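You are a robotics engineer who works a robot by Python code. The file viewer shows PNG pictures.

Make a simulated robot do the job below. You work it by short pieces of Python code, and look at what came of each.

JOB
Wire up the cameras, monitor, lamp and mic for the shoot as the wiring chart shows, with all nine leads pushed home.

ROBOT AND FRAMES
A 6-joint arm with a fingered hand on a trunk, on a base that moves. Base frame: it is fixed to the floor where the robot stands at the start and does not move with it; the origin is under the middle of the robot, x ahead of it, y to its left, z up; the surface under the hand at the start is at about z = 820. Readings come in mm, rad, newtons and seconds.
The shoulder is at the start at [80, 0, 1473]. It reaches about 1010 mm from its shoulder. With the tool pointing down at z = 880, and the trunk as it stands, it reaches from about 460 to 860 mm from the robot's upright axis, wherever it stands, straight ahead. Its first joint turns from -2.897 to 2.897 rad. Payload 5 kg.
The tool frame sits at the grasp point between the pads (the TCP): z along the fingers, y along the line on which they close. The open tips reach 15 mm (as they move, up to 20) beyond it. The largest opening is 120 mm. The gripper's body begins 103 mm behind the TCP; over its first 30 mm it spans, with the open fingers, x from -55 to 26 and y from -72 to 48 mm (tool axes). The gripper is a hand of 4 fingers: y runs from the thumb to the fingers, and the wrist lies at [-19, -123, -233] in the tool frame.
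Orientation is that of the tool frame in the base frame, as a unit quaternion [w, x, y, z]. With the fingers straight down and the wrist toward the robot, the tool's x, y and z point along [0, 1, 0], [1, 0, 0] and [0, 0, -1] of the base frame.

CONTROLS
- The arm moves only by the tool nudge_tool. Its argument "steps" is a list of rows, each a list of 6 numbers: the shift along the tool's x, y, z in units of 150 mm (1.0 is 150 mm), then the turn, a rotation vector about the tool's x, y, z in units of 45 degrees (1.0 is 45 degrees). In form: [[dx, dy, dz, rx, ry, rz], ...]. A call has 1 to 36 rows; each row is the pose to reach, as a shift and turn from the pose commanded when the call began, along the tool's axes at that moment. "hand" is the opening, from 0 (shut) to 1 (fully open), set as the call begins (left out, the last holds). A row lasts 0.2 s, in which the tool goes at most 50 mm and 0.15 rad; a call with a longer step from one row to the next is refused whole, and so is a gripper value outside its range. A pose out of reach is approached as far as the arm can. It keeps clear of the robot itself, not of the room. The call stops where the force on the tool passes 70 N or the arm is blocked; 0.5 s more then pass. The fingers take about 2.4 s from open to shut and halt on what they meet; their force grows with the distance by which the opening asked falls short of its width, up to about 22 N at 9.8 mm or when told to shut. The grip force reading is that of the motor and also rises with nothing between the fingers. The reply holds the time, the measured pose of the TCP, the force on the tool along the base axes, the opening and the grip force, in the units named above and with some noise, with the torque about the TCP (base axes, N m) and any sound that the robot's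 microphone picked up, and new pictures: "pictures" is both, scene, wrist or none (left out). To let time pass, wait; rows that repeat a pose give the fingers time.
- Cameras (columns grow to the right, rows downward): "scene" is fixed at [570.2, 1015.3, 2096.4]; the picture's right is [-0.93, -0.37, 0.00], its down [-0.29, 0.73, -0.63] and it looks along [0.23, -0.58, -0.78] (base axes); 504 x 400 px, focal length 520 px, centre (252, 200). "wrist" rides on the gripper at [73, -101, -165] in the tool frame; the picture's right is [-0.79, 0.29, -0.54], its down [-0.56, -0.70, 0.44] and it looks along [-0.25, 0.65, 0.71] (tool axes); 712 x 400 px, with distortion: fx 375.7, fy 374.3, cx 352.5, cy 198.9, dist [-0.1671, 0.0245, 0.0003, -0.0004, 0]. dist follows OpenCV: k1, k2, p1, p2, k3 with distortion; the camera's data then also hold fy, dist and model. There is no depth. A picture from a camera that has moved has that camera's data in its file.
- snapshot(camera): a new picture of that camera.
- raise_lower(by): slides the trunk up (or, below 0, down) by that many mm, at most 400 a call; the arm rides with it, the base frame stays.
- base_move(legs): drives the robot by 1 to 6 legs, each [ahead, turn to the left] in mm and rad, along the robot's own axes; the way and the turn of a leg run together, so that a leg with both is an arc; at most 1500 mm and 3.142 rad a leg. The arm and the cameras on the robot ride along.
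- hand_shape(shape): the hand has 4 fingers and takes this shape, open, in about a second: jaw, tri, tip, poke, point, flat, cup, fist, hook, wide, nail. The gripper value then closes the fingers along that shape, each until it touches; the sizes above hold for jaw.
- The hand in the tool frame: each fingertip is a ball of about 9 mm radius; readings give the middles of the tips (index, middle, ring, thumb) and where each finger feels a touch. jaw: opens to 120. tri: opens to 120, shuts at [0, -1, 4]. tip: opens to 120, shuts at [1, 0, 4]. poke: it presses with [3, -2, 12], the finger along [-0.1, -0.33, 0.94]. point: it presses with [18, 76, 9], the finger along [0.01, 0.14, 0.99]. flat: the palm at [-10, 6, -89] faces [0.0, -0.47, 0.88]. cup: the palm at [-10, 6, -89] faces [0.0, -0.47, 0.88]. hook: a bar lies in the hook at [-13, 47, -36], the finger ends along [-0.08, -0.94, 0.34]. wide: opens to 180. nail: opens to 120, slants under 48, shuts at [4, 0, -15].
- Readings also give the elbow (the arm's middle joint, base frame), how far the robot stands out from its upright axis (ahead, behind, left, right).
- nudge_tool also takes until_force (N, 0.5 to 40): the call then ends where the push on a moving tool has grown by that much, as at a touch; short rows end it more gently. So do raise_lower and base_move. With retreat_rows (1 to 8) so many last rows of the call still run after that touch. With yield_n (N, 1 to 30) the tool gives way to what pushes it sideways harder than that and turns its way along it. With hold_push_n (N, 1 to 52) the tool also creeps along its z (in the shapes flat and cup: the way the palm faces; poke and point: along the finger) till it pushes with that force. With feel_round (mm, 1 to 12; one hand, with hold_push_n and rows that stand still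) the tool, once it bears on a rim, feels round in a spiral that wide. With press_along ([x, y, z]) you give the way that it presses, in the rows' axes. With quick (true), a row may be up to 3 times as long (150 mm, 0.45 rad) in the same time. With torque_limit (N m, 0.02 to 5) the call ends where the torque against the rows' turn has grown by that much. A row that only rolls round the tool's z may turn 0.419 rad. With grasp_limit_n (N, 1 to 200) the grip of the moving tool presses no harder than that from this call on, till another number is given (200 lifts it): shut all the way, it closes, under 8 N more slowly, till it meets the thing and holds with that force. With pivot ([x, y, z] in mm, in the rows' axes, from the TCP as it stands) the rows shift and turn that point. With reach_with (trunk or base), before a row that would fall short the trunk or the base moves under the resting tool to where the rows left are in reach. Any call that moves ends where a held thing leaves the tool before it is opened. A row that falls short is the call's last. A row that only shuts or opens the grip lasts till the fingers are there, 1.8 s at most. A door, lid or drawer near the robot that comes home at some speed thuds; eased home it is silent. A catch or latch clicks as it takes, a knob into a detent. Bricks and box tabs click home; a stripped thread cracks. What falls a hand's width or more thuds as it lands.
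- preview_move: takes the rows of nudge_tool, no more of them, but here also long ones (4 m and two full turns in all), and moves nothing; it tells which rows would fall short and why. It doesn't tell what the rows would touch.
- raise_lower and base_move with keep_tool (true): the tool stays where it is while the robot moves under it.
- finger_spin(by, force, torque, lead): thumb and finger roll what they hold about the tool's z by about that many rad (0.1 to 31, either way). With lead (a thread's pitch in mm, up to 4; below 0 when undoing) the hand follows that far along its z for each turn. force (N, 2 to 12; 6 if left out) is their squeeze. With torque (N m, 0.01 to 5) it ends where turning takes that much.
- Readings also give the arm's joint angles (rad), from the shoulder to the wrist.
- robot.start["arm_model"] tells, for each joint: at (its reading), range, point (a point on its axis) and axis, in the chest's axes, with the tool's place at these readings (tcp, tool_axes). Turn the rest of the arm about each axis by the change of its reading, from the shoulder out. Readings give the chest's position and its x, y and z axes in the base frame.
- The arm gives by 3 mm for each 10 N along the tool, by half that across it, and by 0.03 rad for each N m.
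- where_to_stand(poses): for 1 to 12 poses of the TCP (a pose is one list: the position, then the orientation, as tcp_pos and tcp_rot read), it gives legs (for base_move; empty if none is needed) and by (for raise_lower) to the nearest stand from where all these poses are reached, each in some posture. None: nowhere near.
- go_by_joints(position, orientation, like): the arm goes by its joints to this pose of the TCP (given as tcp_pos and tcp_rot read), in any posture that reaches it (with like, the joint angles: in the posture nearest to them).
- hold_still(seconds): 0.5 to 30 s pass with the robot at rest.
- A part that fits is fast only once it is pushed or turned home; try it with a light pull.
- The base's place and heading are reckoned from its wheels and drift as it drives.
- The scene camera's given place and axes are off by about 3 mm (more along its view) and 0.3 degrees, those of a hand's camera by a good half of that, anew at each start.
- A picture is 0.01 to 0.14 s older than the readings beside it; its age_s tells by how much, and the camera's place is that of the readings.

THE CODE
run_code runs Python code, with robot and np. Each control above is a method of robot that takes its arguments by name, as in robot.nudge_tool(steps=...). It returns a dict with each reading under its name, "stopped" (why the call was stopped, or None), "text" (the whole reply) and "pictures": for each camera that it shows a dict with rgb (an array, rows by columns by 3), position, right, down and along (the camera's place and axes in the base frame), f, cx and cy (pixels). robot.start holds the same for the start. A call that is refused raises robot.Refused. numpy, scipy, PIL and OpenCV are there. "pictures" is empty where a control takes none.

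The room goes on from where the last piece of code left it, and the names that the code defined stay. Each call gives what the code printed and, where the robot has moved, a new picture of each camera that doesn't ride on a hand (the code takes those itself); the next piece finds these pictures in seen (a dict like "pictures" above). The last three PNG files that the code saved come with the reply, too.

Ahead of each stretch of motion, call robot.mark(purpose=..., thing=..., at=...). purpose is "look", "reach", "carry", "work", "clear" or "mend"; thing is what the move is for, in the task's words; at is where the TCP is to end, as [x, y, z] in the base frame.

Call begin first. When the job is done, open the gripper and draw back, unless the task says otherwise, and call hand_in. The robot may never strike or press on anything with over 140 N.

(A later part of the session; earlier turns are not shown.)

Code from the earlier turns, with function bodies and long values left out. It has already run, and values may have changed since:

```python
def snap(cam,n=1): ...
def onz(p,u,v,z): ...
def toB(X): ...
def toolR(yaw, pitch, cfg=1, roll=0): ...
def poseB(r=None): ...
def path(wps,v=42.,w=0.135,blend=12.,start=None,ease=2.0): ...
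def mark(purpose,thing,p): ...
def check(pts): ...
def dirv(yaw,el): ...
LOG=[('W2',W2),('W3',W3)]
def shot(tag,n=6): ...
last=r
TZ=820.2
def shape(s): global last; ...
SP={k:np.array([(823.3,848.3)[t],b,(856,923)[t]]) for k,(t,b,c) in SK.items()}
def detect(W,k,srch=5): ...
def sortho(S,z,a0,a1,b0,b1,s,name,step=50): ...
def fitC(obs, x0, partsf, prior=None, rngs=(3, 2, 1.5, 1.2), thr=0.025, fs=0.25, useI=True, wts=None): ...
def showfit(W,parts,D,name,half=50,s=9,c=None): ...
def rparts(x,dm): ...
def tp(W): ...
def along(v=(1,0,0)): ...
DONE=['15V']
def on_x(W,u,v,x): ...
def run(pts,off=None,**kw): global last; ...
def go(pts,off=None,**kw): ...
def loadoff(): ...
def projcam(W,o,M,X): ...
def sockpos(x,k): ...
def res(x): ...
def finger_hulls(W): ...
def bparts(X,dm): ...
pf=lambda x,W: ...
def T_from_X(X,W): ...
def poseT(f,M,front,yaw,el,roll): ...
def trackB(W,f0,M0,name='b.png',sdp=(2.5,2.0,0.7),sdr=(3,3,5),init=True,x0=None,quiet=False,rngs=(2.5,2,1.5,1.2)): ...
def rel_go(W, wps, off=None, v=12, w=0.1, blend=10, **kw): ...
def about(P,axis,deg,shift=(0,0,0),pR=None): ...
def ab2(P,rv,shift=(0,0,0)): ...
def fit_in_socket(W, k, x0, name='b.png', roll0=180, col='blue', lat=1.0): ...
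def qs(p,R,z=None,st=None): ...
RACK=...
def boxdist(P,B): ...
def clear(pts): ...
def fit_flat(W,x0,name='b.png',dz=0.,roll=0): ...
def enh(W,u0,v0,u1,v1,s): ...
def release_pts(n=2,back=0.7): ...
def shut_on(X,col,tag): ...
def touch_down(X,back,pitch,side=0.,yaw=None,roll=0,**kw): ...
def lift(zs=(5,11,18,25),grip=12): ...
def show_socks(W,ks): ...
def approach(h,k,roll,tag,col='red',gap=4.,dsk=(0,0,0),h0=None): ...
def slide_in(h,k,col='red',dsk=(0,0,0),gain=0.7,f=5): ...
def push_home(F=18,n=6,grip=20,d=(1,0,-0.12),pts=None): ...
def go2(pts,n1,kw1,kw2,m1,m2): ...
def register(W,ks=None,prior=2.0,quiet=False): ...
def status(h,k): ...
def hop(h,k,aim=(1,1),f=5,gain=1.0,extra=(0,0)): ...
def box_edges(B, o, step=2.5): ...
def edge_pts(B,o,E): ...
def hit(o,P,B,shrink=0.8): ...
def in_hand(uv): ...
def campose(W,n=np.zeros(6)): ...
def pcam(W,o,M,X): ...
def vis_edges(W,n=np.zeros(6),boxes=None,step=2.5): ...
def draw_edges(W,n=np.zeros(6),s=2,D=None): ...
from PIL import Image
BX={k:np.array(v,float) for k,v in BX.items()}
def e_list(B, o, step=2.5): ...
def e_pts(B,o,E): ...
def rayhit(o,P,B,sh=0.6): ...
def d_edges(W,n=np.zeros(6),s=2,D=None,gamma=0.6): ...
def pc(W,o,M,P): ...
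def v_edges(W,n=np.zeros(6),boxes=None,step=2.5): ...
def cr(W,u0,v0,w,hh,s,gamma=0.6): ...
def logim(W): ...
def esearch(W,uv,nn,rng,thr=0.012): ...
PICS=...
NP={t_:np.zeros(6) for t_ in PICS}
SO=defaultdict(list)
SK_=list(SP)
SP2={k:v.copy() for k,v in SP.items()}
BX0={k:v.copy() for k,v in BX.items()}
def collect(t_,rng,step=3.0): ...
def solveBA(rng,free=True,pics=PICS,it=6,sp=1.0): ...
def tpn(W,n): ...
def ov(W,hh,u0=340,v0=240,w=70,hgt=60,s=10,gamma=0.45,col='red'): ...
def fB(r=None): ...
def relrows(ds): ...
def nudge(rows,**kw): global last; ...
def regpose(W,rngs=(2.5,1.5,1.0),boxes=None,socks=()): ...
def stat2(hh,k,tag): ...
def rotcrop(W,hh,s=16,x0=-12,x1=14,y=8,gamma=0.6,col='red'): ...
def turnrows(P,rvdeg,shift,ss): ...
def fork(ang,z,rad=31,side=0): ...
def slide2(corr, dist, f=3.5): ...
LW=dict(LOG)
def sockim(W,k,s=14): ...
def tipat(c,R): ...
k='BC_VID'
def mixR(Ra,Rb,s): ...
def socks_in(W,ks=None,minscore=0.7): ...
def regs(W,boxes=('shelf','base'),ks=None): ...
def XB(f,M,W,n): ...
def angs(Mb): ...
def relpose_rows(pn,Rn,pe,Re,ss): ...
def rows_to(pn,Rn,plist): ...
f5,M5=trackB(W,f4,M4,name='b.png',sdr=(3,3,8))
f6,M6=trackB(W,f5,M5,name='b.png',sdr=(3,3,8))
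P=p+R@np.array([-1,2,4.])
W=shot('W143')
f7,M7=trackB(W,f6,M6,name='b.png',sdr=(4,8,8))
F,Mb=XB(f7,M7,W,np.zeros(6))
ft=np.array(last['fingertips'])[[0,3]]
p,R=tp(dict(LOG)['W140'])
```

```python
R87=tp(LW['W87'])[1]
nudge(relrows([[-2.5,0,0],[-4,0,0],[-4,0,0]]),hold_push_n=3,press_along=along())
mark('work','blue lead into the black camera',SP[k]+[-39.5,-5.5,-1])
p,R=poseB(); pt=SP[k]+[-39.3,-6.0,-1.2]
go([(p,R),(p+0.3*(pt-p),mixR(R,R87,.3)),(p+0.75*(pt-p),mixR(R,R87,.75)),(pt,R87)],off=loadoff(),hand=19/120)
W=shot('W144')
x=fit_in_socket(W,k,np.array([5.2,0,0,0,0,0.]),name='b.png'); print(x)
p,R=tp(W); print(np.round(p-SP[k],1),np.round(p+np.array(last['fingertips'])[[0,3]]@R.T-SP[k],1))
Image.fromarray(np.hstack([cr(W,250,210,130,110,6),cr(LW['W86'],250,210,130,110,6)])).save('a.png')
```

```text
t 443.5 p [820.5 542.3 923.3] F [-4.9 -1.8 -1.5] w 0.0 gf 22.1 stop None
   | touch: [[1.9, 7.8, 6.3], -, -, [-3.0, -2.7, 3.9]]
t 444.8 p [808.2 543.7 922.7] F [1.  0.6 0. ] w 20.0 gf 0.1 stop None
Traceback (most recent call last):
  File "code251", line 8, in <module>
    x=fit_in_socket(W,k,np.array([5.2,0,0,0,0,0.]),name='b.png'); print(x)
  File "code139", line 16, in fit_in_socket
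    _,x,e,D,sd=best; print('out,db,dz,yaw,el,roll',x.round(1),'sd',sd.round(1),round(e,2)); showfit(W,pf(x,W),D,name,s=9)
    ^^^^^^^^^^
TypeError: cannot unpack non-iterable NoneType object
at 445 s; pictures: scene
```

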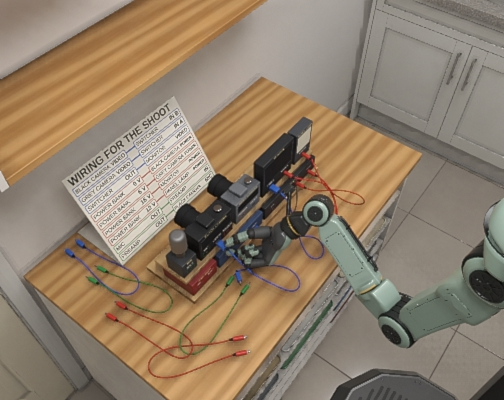

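```python
p,R=tp(W); print(np.round(p-SP[k],1),np.round(p+np.array(last['fingertips'])[[0,3]]@R.T-SP[k],1))
Image.fromarray(np.hstack([cr(W,250,210,130,110,6),cr(LW['W86'],250,210,130,110,6)])).save('a.png')
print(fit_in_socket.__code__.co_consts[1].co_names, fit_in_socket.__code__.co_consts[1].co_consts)
```

```text
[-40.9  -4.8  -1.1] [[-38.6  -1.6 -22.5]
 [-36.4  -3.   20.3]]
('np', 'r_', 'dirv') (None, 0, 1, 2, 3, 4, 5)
at 445 s; pictures: a.png
```

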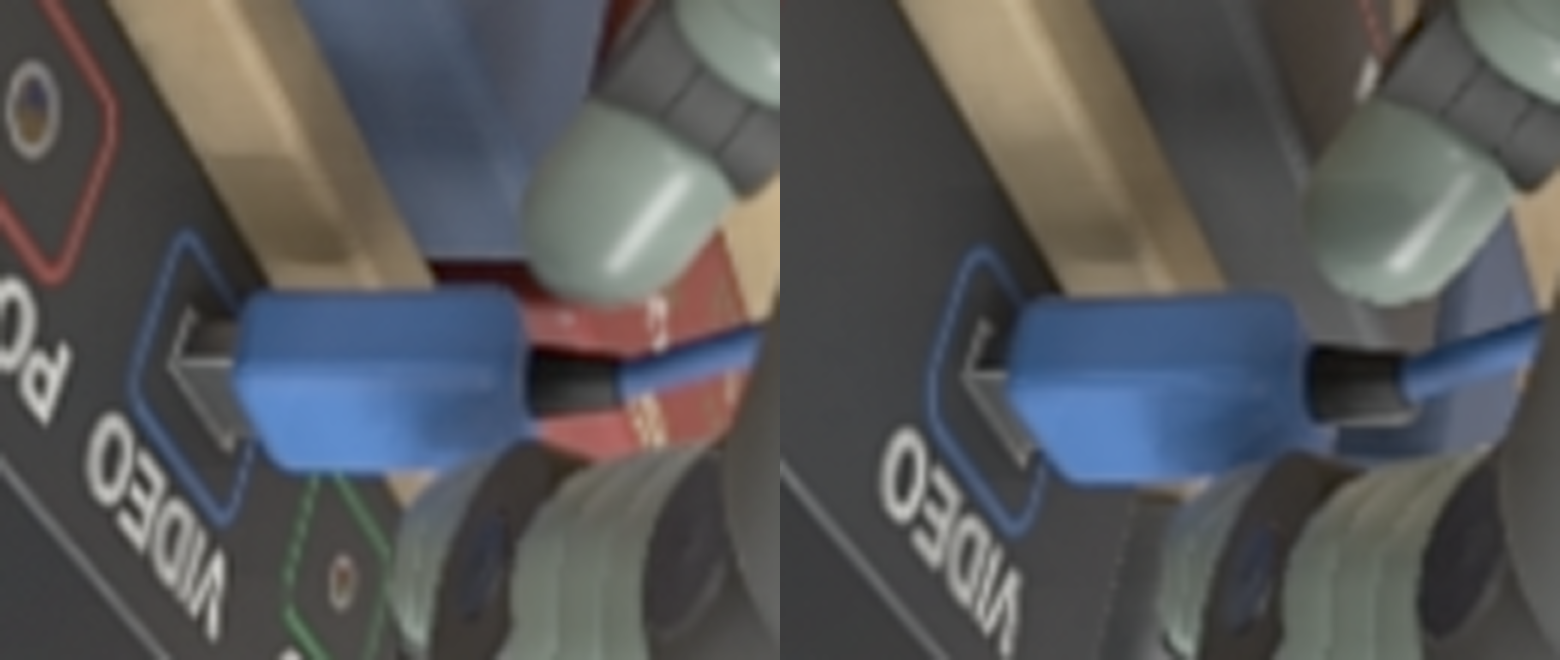

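```python
def socks_in(W,ks=None,minscore=0.65):
    out=[]
    for k_ in (ks or SP):
        if k_ in DONE: continue
        keep=SP[k_].copy(); SP[k_]=np.r_[keep[0],np.round(keep[1:])]
        try: d=detect(W,k_)
        except Exception as e: d=None
        SP[k_]=keep
        if d and d['score']>minscore and d['cos']>0.2 and not in_hand(d['uv'][None])[0]: out.append((k_,d['uv']))
    return out
n=regs(W,ks=['GC_PWR','BC_PWR','IN_B','IN_A','BC_MIC','GC_VID'])
p,R=tpn(W,n); print(np.round(p-SP[k],1),np.round(p+np.array(last['fingertips'])[[0,3]]@R.T-SP[k],1))
Xs=np.r_[SP[k]+[-5.3,0,0]-n[:3],0,0,180]; fs,Ms=T_from_X(Xs,W)
fs,Ms=trackB(W,fs,Ms,name='b.png',sdp=(2.5,0.5,0.5),sdr=(3,3,3))
Image.fromarray(d_edges(W,n)).save('a.png')
```

```text
reg [-0.1  0.7  1.2  0.3 -0.4  0.7] sd [0.18 0.16 0.2 ] 0.17 8 [('GC_PWR', [0.0, -0.05]), ('BC_PWR', [0.03, 0.08]), ('IN_B', [0.04, -0.0]), ('IN_A', [-0.13, 0.03])]
[-41.   -4.1   0.1] [[-38.7  -0.9 -21.3]
 [-36.5  -2.3  21.5]]
change [-0.8  0.   1.2  0.8  2.6  0.8] sd [0.3 0.2 0.3 0.8 0.8 1.1] res 0.15 | pinch in plug [-31.6   1.5  -0.4] | bench [843.1 547.2 922.9] [  -0.9    2.6 -179.2]
at 445 s; pictures: b.png, a.png
```

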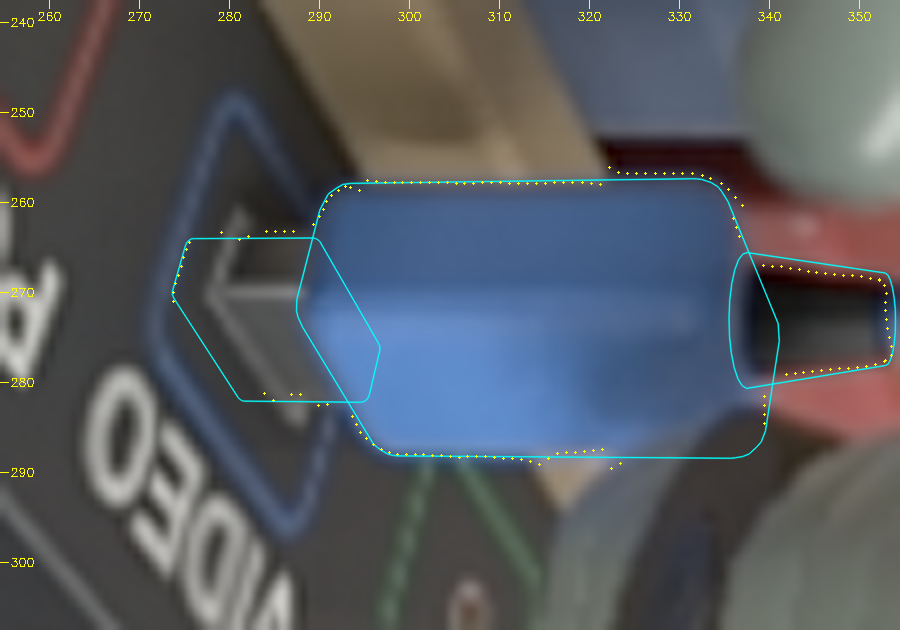

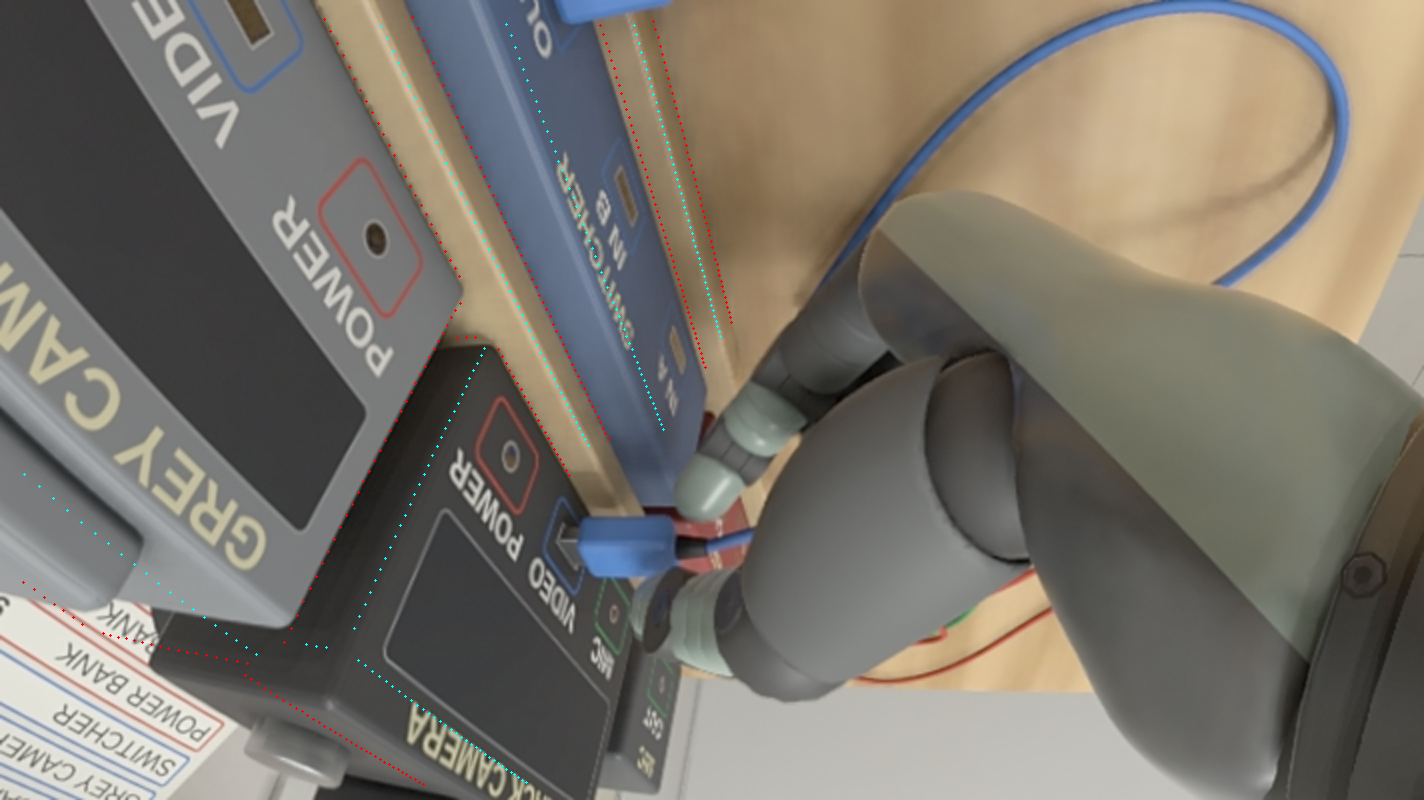

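```python
nudge(relrows([[0.8,0.5,0.2],[0.8,0.5,0.2]]),hand=0,grasp_limit_n=13)
nudge(relrows([[2,0,0],[3.5,0,0],[3.5,0,0],[3.5,0,0],[3.5,0,0],[3.5,0,0]]),hold_push_n=21,press_along=along())
W=shot('W145'); n=regs(W,ks=['GC_PWR','BC_PWR','IN_B','IN_A','BC_MIC','GC_VID'])
p,R=tpn(W,n); print(np.round(p-SP[k],1),np.round(p+np.array(last['fingertips'])[[0,3]]@R.T-SP[k],1),fB())
Image.fromarray(cr(W,250,210,150,110,8)).save('a.png')
```

```text
t 449.5 p [808.1 544.2 922.7] F [-1.5  0.5 -0.3] w 4.9 gf 13.2 stop None
   | touch: [[3.7, 5.6, 6.7], -, -, [3.2, -6.0, 4.8]]
t 451.1 p [815.2 541.7 923.5] F [-16.5  -3.4   0.4] w 2.5 gf 13.5 stop None
   | mean force: [-14.3, 2.21, 0.09]
   | touch: [[3.4, 6.2, 6.9], -, -, [1.2, -5.0, 5.2]]
   | heard: snap
reg [-0.5  1.4 -0.7 -0.6  0.7  0.8] sd [0.17 0.17 0.2 ] 0.18 8 [('GC_PWR', [0.03, 0.06]), ('BC_PWR', [-0.02, -0.07]), ('IN_B', [0.03, -0.03]), ('IN_A', [-0.04, 0.04])]
[-34.5  -5.4  -1.1] [[-30.3  -2.2 -13.2]
 [-32.7  -3.6  10. ]] [-14.366  -1.73    0.09 ]
at 451 s; pictures: scene, a.png
```

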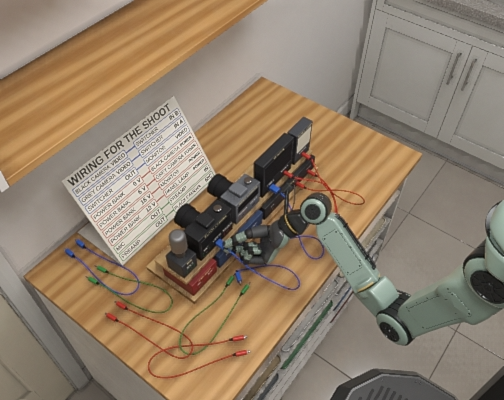

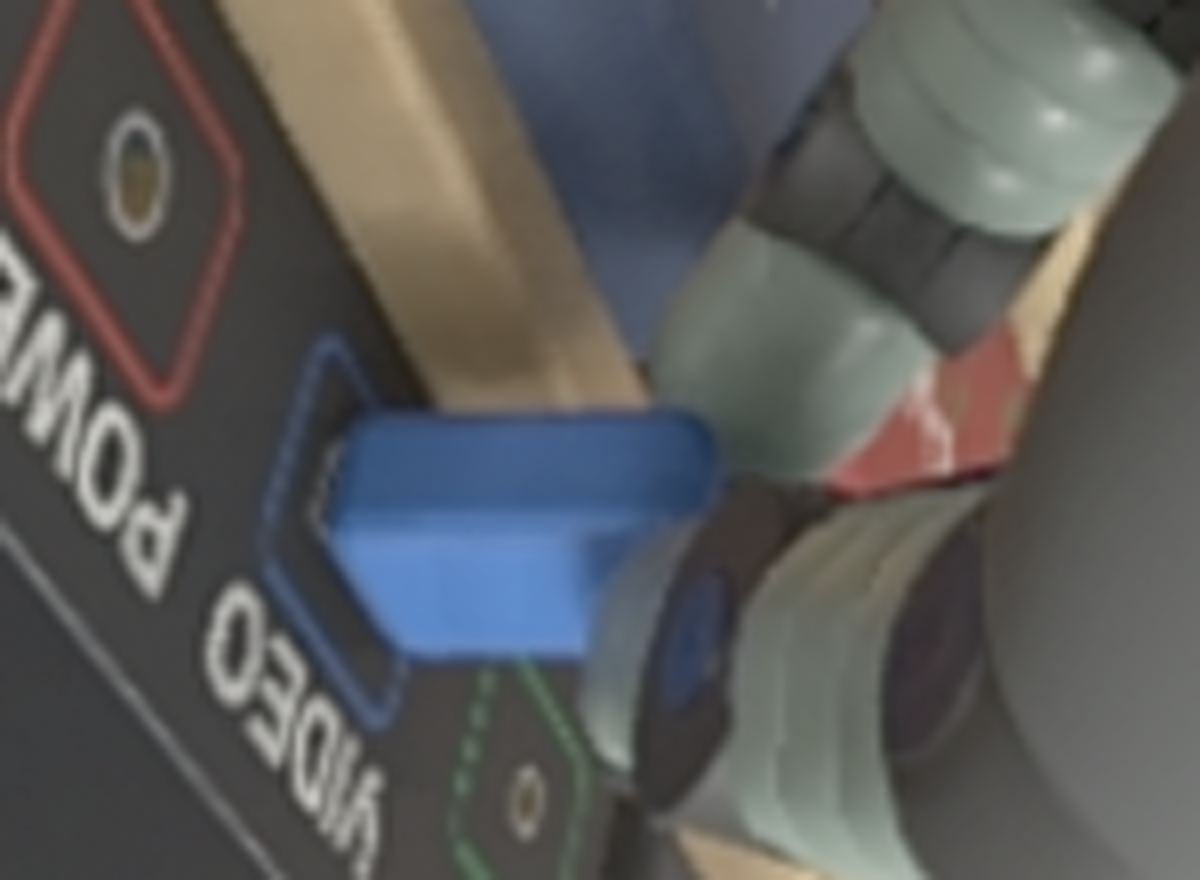

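```python
DONE.append('BC_VID'); LW=dict(LOG)
S=snap('scene',8); sortho(S,828,560,900,150,700,2.8,'a.png',step=50)
Image.fromarray(cr(W,0,0,712,400,2)).save('b.png')
BX['gcam']=np.array([849,905,356,464,905,985,3.]); BX['bcam']=np.array([849.2,915,478,620,905,995,3.])
Image.fromarray(d_edges(LW['W135'])).save('c.png')
```

```text
at 451 s; pictures: a.png, b.png, c.png
```

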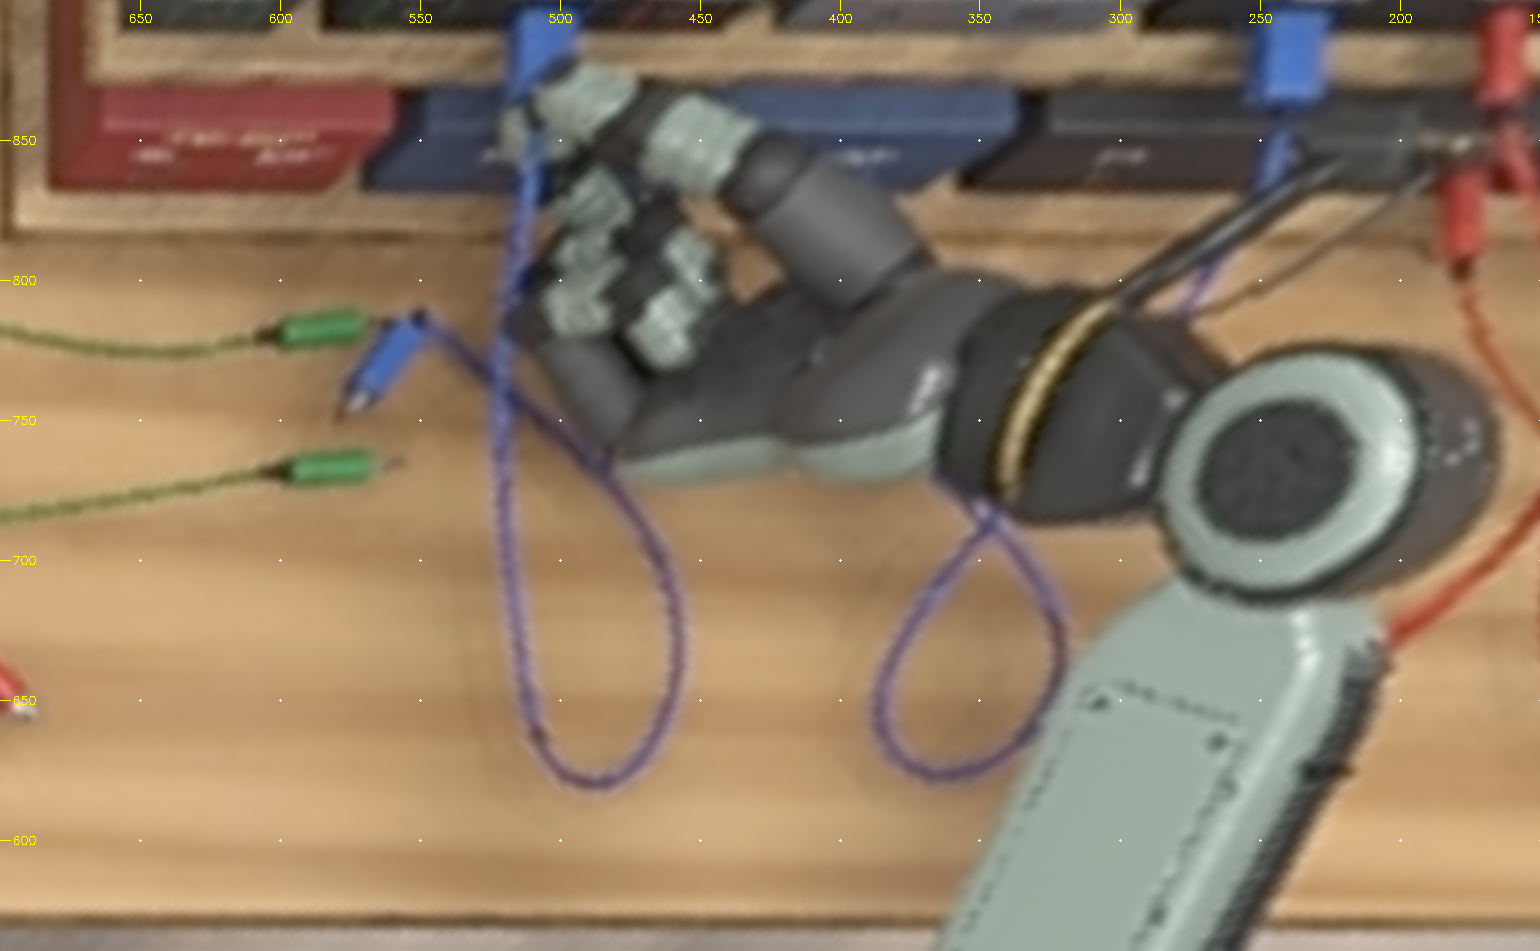

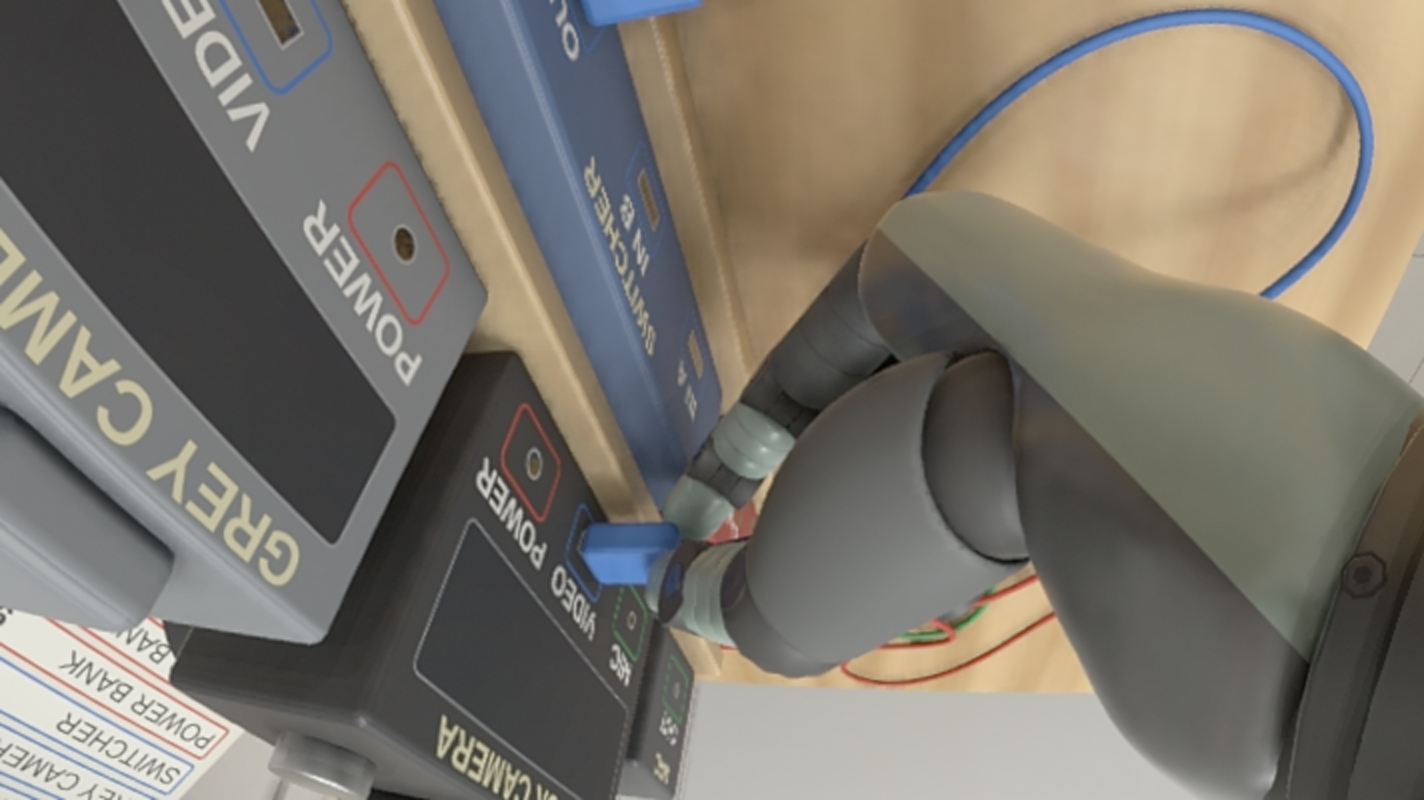

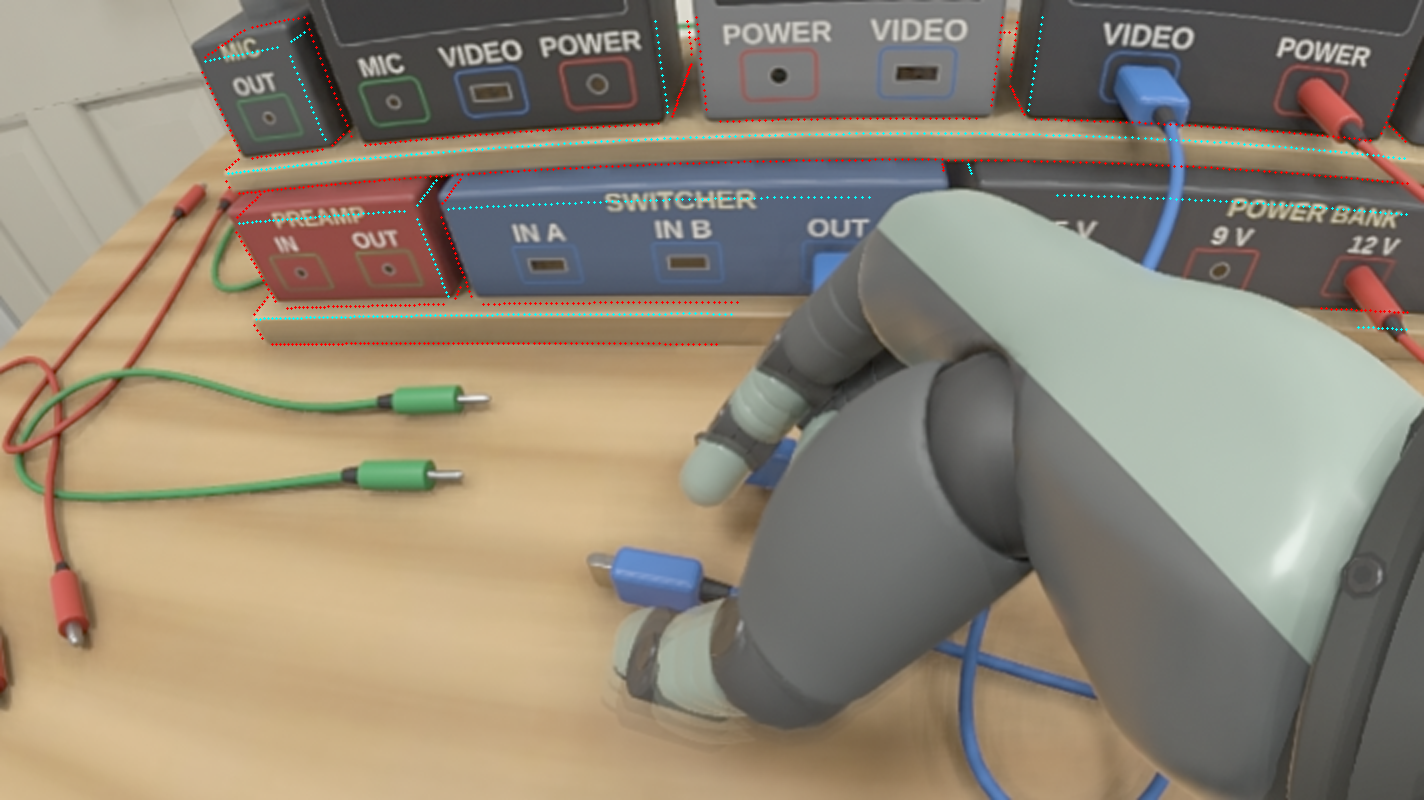

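```python
PK=np.array([3.9,1.0,3.5])   # ball centre of the poking finger (estimate)
fd=np.array([-0.1,-0.33,0.94])
for ro in (-10,10): print(ro,np.round(toolR(78,40,1,ro)@fd,2))
ro=-10 if abs((toolR(78,40,1,-10)@fd)[0])<abs((toolR(78,40,1,10)@fd)[0]) else 10
Rk=toolR(78,40,1,ro)
p0,R0=poseB()
pts=[(p0+[-1.5,0,0],R0),(p0+[-2.5,-2,0],R0)]
pK=np.array([752,520,880.])-Rk@PK
wps=[(p0+[-14,-22,0],R0),(p0+[-45,-60,2],mixR(R0,Rk,0.35)),(pK+[0,-25,15],mixR(R0,Rk,0.9)),(pK,Rk)]
pp=path(wps,start=pts[-1],v=30,blend=15); clear(pts+pp); check(pts+pp)
mark('clear','blue lead for the black camera',wps[1][0])
go(pts+pp[:3],off=loadoff(),hand=24/120)
mark('reach','other plug of the blue lead',pK)
go(pp[3:])
W=shot('W146')
Image.fromarray(cr(W,0,0,712,400,2)).save('a.png')
```

```text
-10 [-0.07  0.56 -0.83]
10 [-0.34  0.61 -0.72]
clearance cam, wrist, body [ 80. 156.  66.] at rows [ 0  0 14]
n 21 qmin [ 0.24 -0.02  1.9   0.6  -1.64  0.17] qmax [ 0.39  0.2   2.06  0.75 -1.18  2.45] nan 0 maxstep 0.14
t 452.4 p [788.9 511.5 924.5] F [ 0.1  0.7 -0.3] w 26.2 gf 0.0 stop None
t 456.2 p [750.5 516.3 882.5] F [-0.1  0.3  0.2] w 26.2 gf 0.1 stop None
at 456 s; pictures: scene, a.png
```

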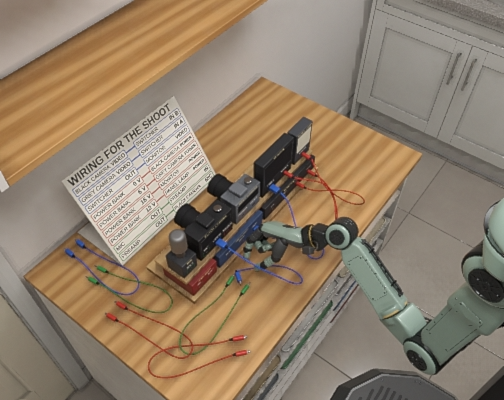

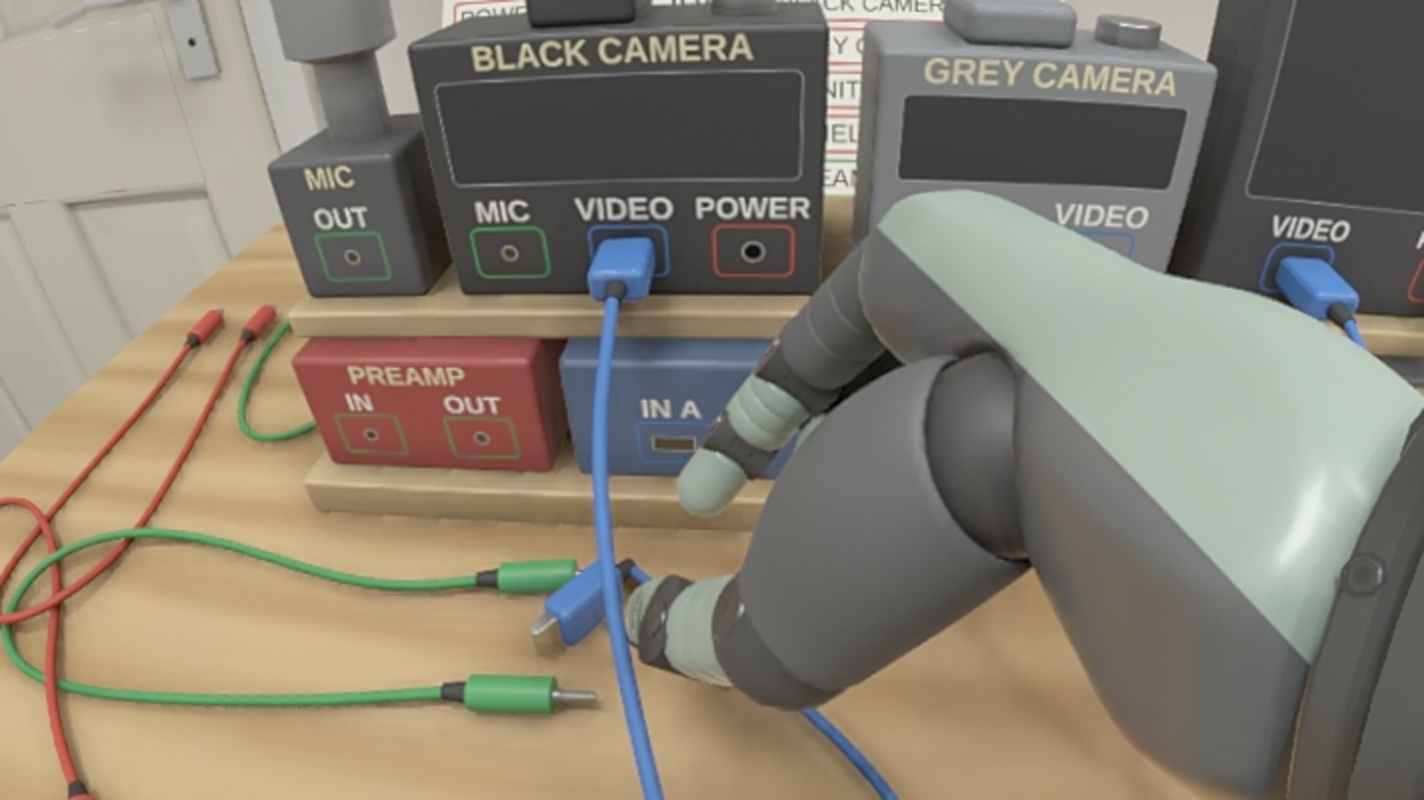

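```python
LW=dict(LOG)
u=toB(onz(W,279,310,TZ+9.4)); v=toB(onz(W,313,285,TZ+9.4)); print(u,v)
X=fit_flat(W,np.array([u[0],u[1],np.degrees(np.arctan2(*(u-v)[[1,0]]))]),name='b.png',roll=90)
u=toB(onz(W,277,347.5,TZ+5.5)); v=toB(onz(W,233,346,TZ+5.5)); print(u,v)
def gp(x,W_=None): return rparts(np.array([x[0],x[1],TZ+x[4],x[2],0]),[x[3],x[4],x[5],x[6],3.7,2.5])
xg,e,D,sd=fitC([W],np.array([u[0],u[1],-88,28,5.7,14,1.75]),gp,rngs=(4,3,2,1.5,1.2),wts=(1,0.5,0.3)); print(np.round(xg,2),e,np.round(sd,2))
showfit(W,gp(xg),D,'a.png',s=9)
BX['sw']=np.array([823.8,900,373,573,837.7,888.5,3.4]); BX['pre']=np.array([824.1,900,583,684,837.7,888.5,3.4])
BX['gcam']=np.array([849,905,357,464,905,985,3.]); BX['bcam']=np.array([849.2,915,478,619,905,997,3.]); BX['mic']=np.array([849.3,895,632,680,905,961,3.])
Image.fromarray(d_edges(W)).save('c.png')
```

```text
[760.651 567.771 829.6  ] [784.524 547.97  829.6  ]
[759.21  567.798 146.132  91.093] 0.59 73
flat [758.6 568.1 829.5 143.9   0.1  90.5] 0.15
[733.834 563.618 825.7  ] [732.055 593.003 825.7  ]
[732.29 563.88 -88.    27.17   6.54 -22.53   0.  ] 0.2328384358169854 [0.12 0.17 0.45 0.41 0.05 0.   0.  ]
at 456 s; pictures: b.png, a.png, c.png
```

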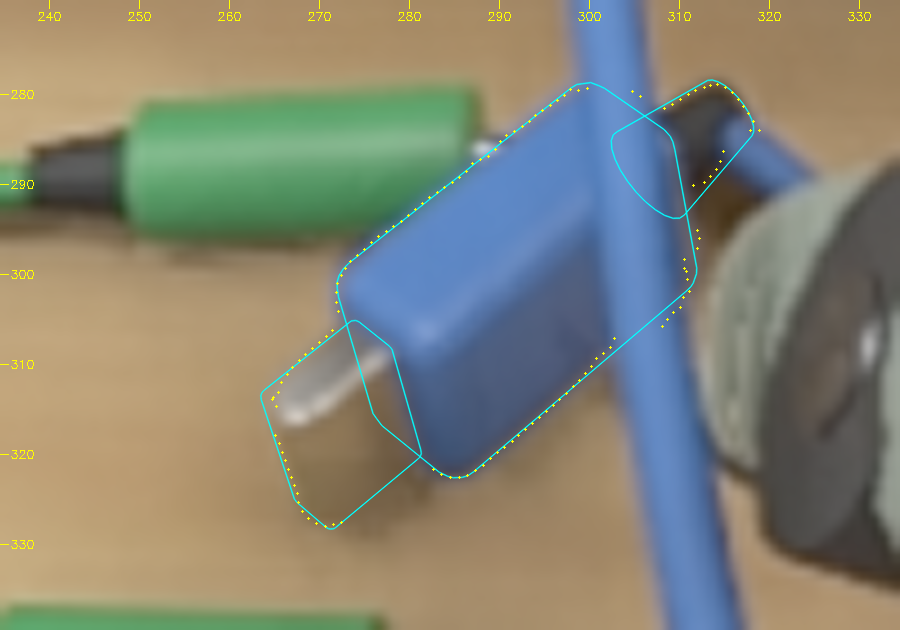

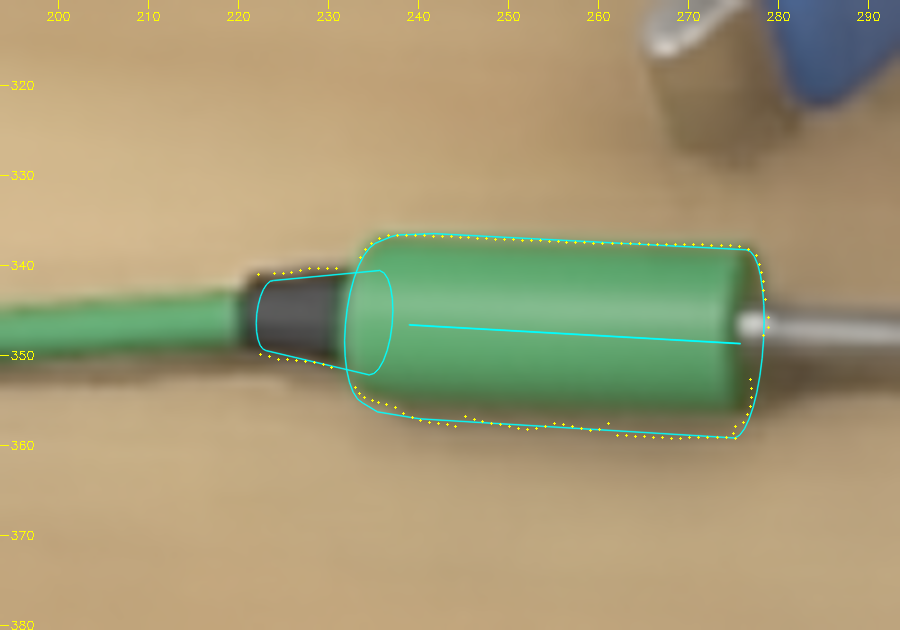

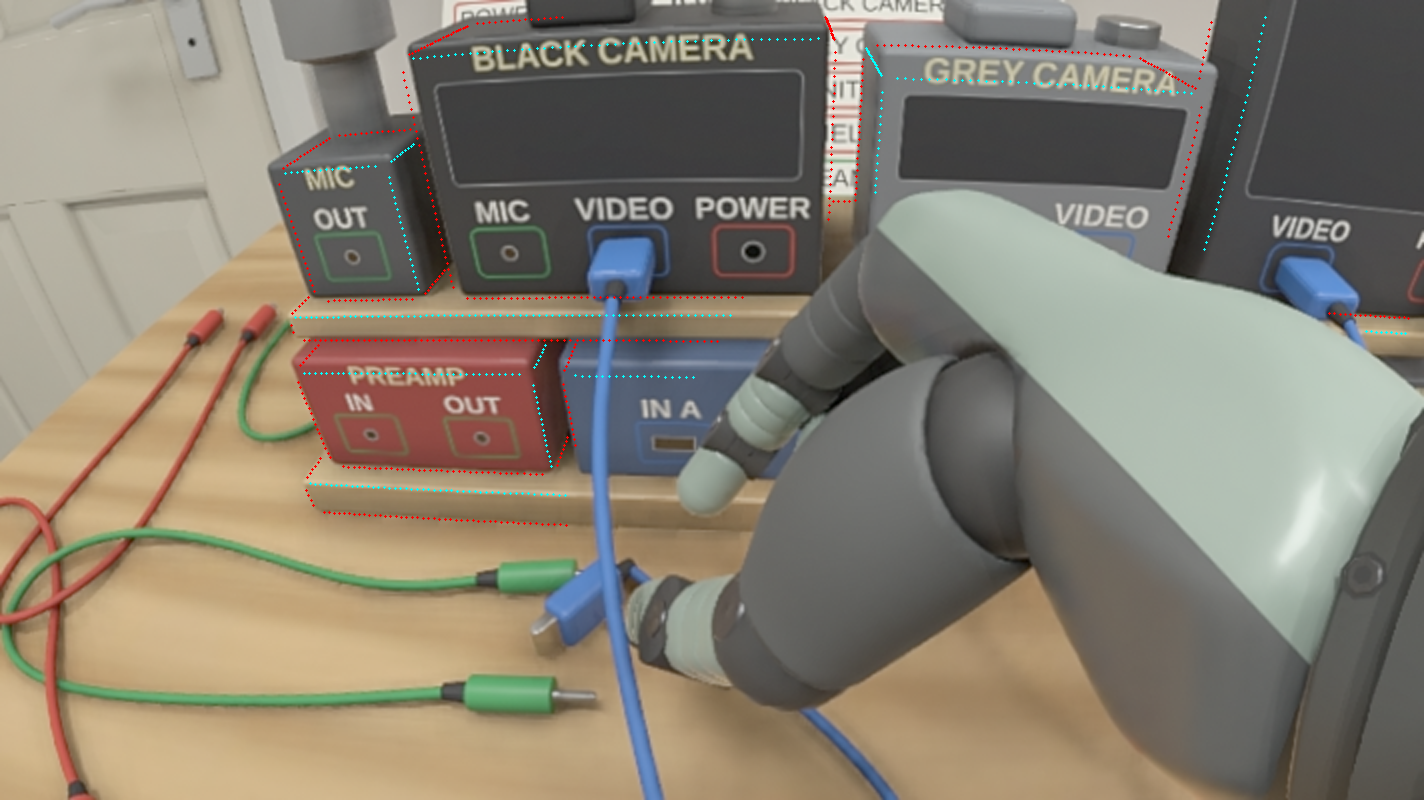

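```python
BX['gcam']=np.array([849,915,357,464,905,992,3.]); BX['bcam']=np.array([849.2,915,479,619,905,999,3.]); BX['mic']=np.array([849.3,900,632,681,905,963,3.])
USE=['lamp','mon','bank','shelf','base','gcam','bcam','mic','sw','pre']
for k_ in USE[5:]: BX0[k_]=BX[k_].copy()
for k_ in USE[:5]: BX0[k_]=BX[k_].copy()
D0=list(DONE); DONE[:]=[]
newp=['W135','W138','W139','W140','W144','W145','W146','W128','W132','W93','W94','W104','W29','W25','W26','W34']
for t_ in newp:
    NP[t_]=np.zeros(6)
    if not SO[t_]:
        occ={'W135':D0[:6],'W138':D0[:6],'W139':D0[:6],'W128':D0[:5],'W132':D0[:6]}.get(t_,D0 if t_>'W139' and t_<'W2' else ['15V','MON_VID'])
        SO[t_]=[(k_,uv,1,1) for k_,uv in socks_in(LW[t_],[x for x in SP if x not in occ],0.72)]
    print(t_,[s[0] for s in SO[t_]])
DONE[:]=D0
PICS2=[t_ for t_ in PICS if t_ not in('W77','W112','W119','W66','W67','W68','cur')]+newp
for t_ in ('W115',): NP[t_]=np.zeros(6)
for rng,sp_ in ((4,5),(2.5,3),(1.5,1.5),(1,1)): C,RES,H=solveBA(rng,pics=PICS2,it=3,sp=sp_)
for k_ in USE: print(k_,np.round(BX[k_],1))
for k_ in SK_: print(k_,np.round(SP2[k_],2),np.round(SP2[k_]-SP[k_],1))
Image.fromarray(d_edges(W,NP['W146'])).save('c.png');Image.fromarray(d_edges(LW['W93'],NP['W93'])).save('a.png')
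```

```text
W135 ['PRE_IN', 'PRE_OUT', 'IN_A', 'IN_B', 'MIC_OUT', 'BC_MIC', 'BC_VID', 'BC_PWR', 'GC_PWR', 'GC_VID']
W138 ['IN_A', 'IN_B', 'BC_MIC', 'BC_VID', 'BC_PWR', 'GC_PWR']
W139 ['IN_B', 'BC_VID', 'BC_PWR', 'GC_PWR']
W140 ['IN_A', 'IN_B', 'BC_PWR', 'GC_PWR']
W144 ['IN_A', 'IN_B', 'BC_PWR', 'GC_PWR']
W145 ['IN_A', 'GC_PWR']
W146 ['PRE_IN', 'PRE_OUT', 'MIC_OUT', 'BC_MIC', 'BC_PWR']
W128 ['5V', '9V']
W132 []
W93 ['IN_B', 'SW_OUT', 'GC_PWR', 'GC_VID']
W94 []
W104 ['PRE_IN', 'PRE_OUT', 'IN_A', 'IN_B', '5V', '9V']
W29 ['BC_PWR']
W25 ['PRE_OUT', 'IN_A', 'IN_B', 'SW_OUT', 'MON_PWR']
W26 ['IN_A', 'IN_B', 'SW_OUT', 'MON_PWR']
W34 ['IN_A', 'IN_B', 'SW_OUT', 'MON_PWR']
rng 4 cost 0.29 12717
rng 2.5 cost 0.187 12911
rng 1.5 cost 0.12 12795
rng 1 cost 0.102 12744
lamp [ 849.   883.6   93.   178.6  905.  1029.9    2.4]
mon [ 849.2  883.4  193.4  343.   905.3 1039.8    1.6]
bank [823.9 915.4  92.9 363.7 837.7 892.7   3.2]
shelf [839.7 947.6  87.4 688.9 893.  904.5   1.8]
base [814.  963.8  83.  693.7 820.2 837.9   2.3]
gcam [849.1 907.8 355.8 465.1 905.1 993.    1.9]
bcam [849.2 910.  480.9 616.7 905.2 998.6   2.3]
mic [849.1 908.5 630.  683.  904.9 962.5   2.7]
sw [824.  925.5 373.5 573.8 837.8 892.7   2.9]
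pre [824.1 900.  583.6 683.6 837.6 892.8   3.5]
PRE_IN [824.07 657.77 856.67] [-0.2 -0.1 -0.1]
PRE_OUT [823.93 609.74 856.68] [-0.1 -0.1 -0.1]
IN_A [823.71 533.68 856.7 ] [-0.2 -0.1 -0.1]
IN_B [823.67 473.59 856.7 ] [-0.2 -0.1 -0. ]
SW_OUT [823.62 413.58 856.7 ] [-0.1 -0.  -0.1]
5V [823.79 324.39 856.68] [ 0.  -0.  -0.1]
9V [823.69 260.28 856.69] [ 0.  -0.  -0.1]
12V [823.64 196.09 856.71] [ 0.  -0.  -0.1]
15V [823.58 131.77 856.7 ] [ 0.   0.  -0.1]
MIC_OUT [848.91 656.47 923.75] [-0.5  0.6 -0.1]
BC_MIC [848.96 592.55 923.74] [-0.2  0.3 -0.1]
BC_VID [848.84 548.5  923.75] [-0.3  0.  -0.1]
BC_PWR [848.95 504.74 923.78] [-0.2  0.1 -0. ]
GC_PWR [848.8  435.5  923.78] [-0.1  0.  -0. ]
GC_VID [848.71 385.44 923.75] [-0.2  0.  -0.1]
MON_VID [848.84 303.26 923.73] [ 0.   0.  -0.1]
MON_PWR [848.78 233.06 923.76] [ 0. -0. -0.]
LAMP [848.67 135.81 923.76] [ 0. -0. -0.]
at 456 s; pictures: c.png, a.png
```

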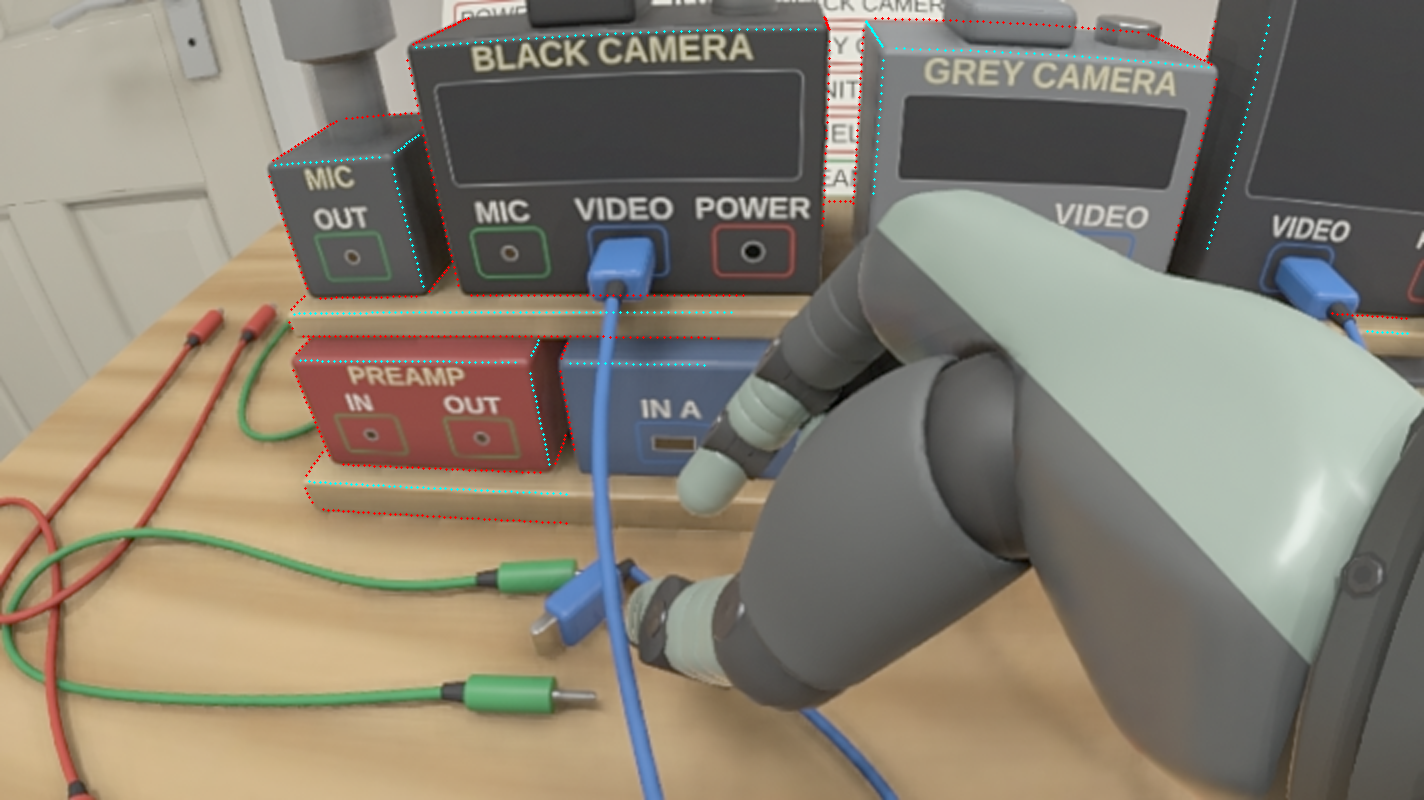

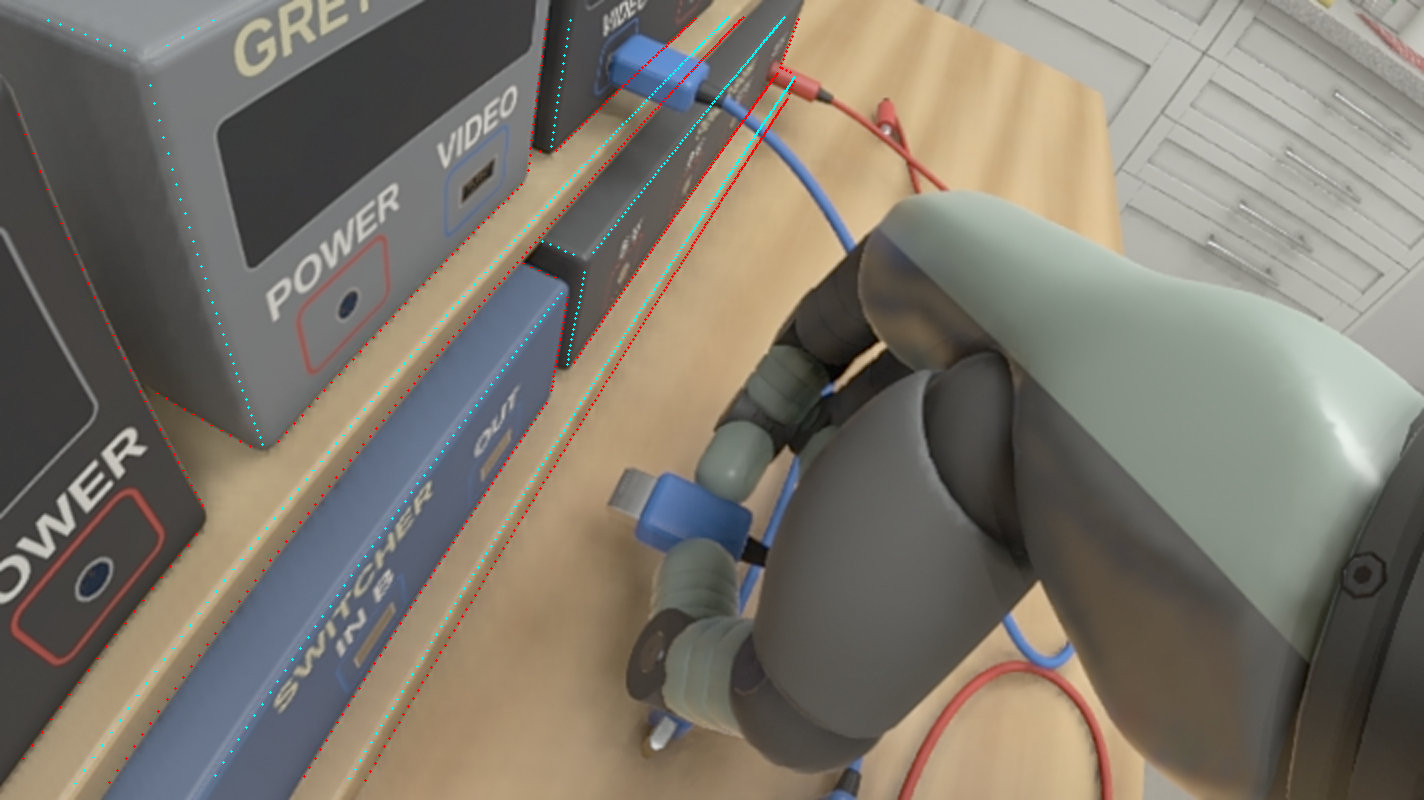

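```python
for k_ in SP: SP[k_]=SP2[k_].copy()
RACK[1]=(823,1000,92,685,835,893)
mark('work','other plug of the blue lead',np.array([756,530,831.]))
shape('poke'); print(last['fingertips'])
PK=np.array(last['fingertips'][0],float)
Rk=poseB()[1]; Rk=toolR(78,40,1,-10)
Q=X[:3]-21*dirv(X[3],0)+15.5*dirv(X[3]-90,0); print(Q)
def pk(c,z,R=None):
    R=Rk if R is None else R
    return (np.array([c[0],c[1],TZ+z])-R@PK,R)
d=dirv(238,0)
p1=path([pk(Q+d*14,40),pk(Q+d*1,33),pk(Q,22)],v=16,blend=6)
p2=[pk(Q+d*s,z) for s,z in ((3,22),(7,22),(11,21.5),(15,19.5),(19,16.5),(24,13.5),(30,11.8),(36,11.5),(42,11.5),(46,11.5))]
clear(p1+p2); check(p1+p2)
go(p1+p2)
W=shot('W147')
Image.fromarray(cr(W,0,0,712,400,2)).save('a.png')
```

```text
t 457.8 p [752.5 517.8 881.4] F [2.1 0.4 0. ] w 0.0 gf 0.0 stop None
[[3.2, 4.3, 5.0], [-11.5, -3.4, -54.1], [-32.7, -8.0, -62.2], [14.0, 0.2, -44.1]]
[784.711 568.289 829.503]
clearance cam, wrist, body [203. 195.  28.] at rows [4 4 4]
n 15 qmin [ 0.15 -0.05  1.93  0.54 -1.15  0.1 ] qmax [ 0.27  0.    2.04  0.65 -1.01  0.24] nan 0 maxstep 0.04
t 461.6 p [751.7 523.5 830.7] F [ 0.5 -0.8  0.1] w 0.0 gf 0.1 stop None
   | heard: pop
at 462 s; pictures: scene, a.png
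```

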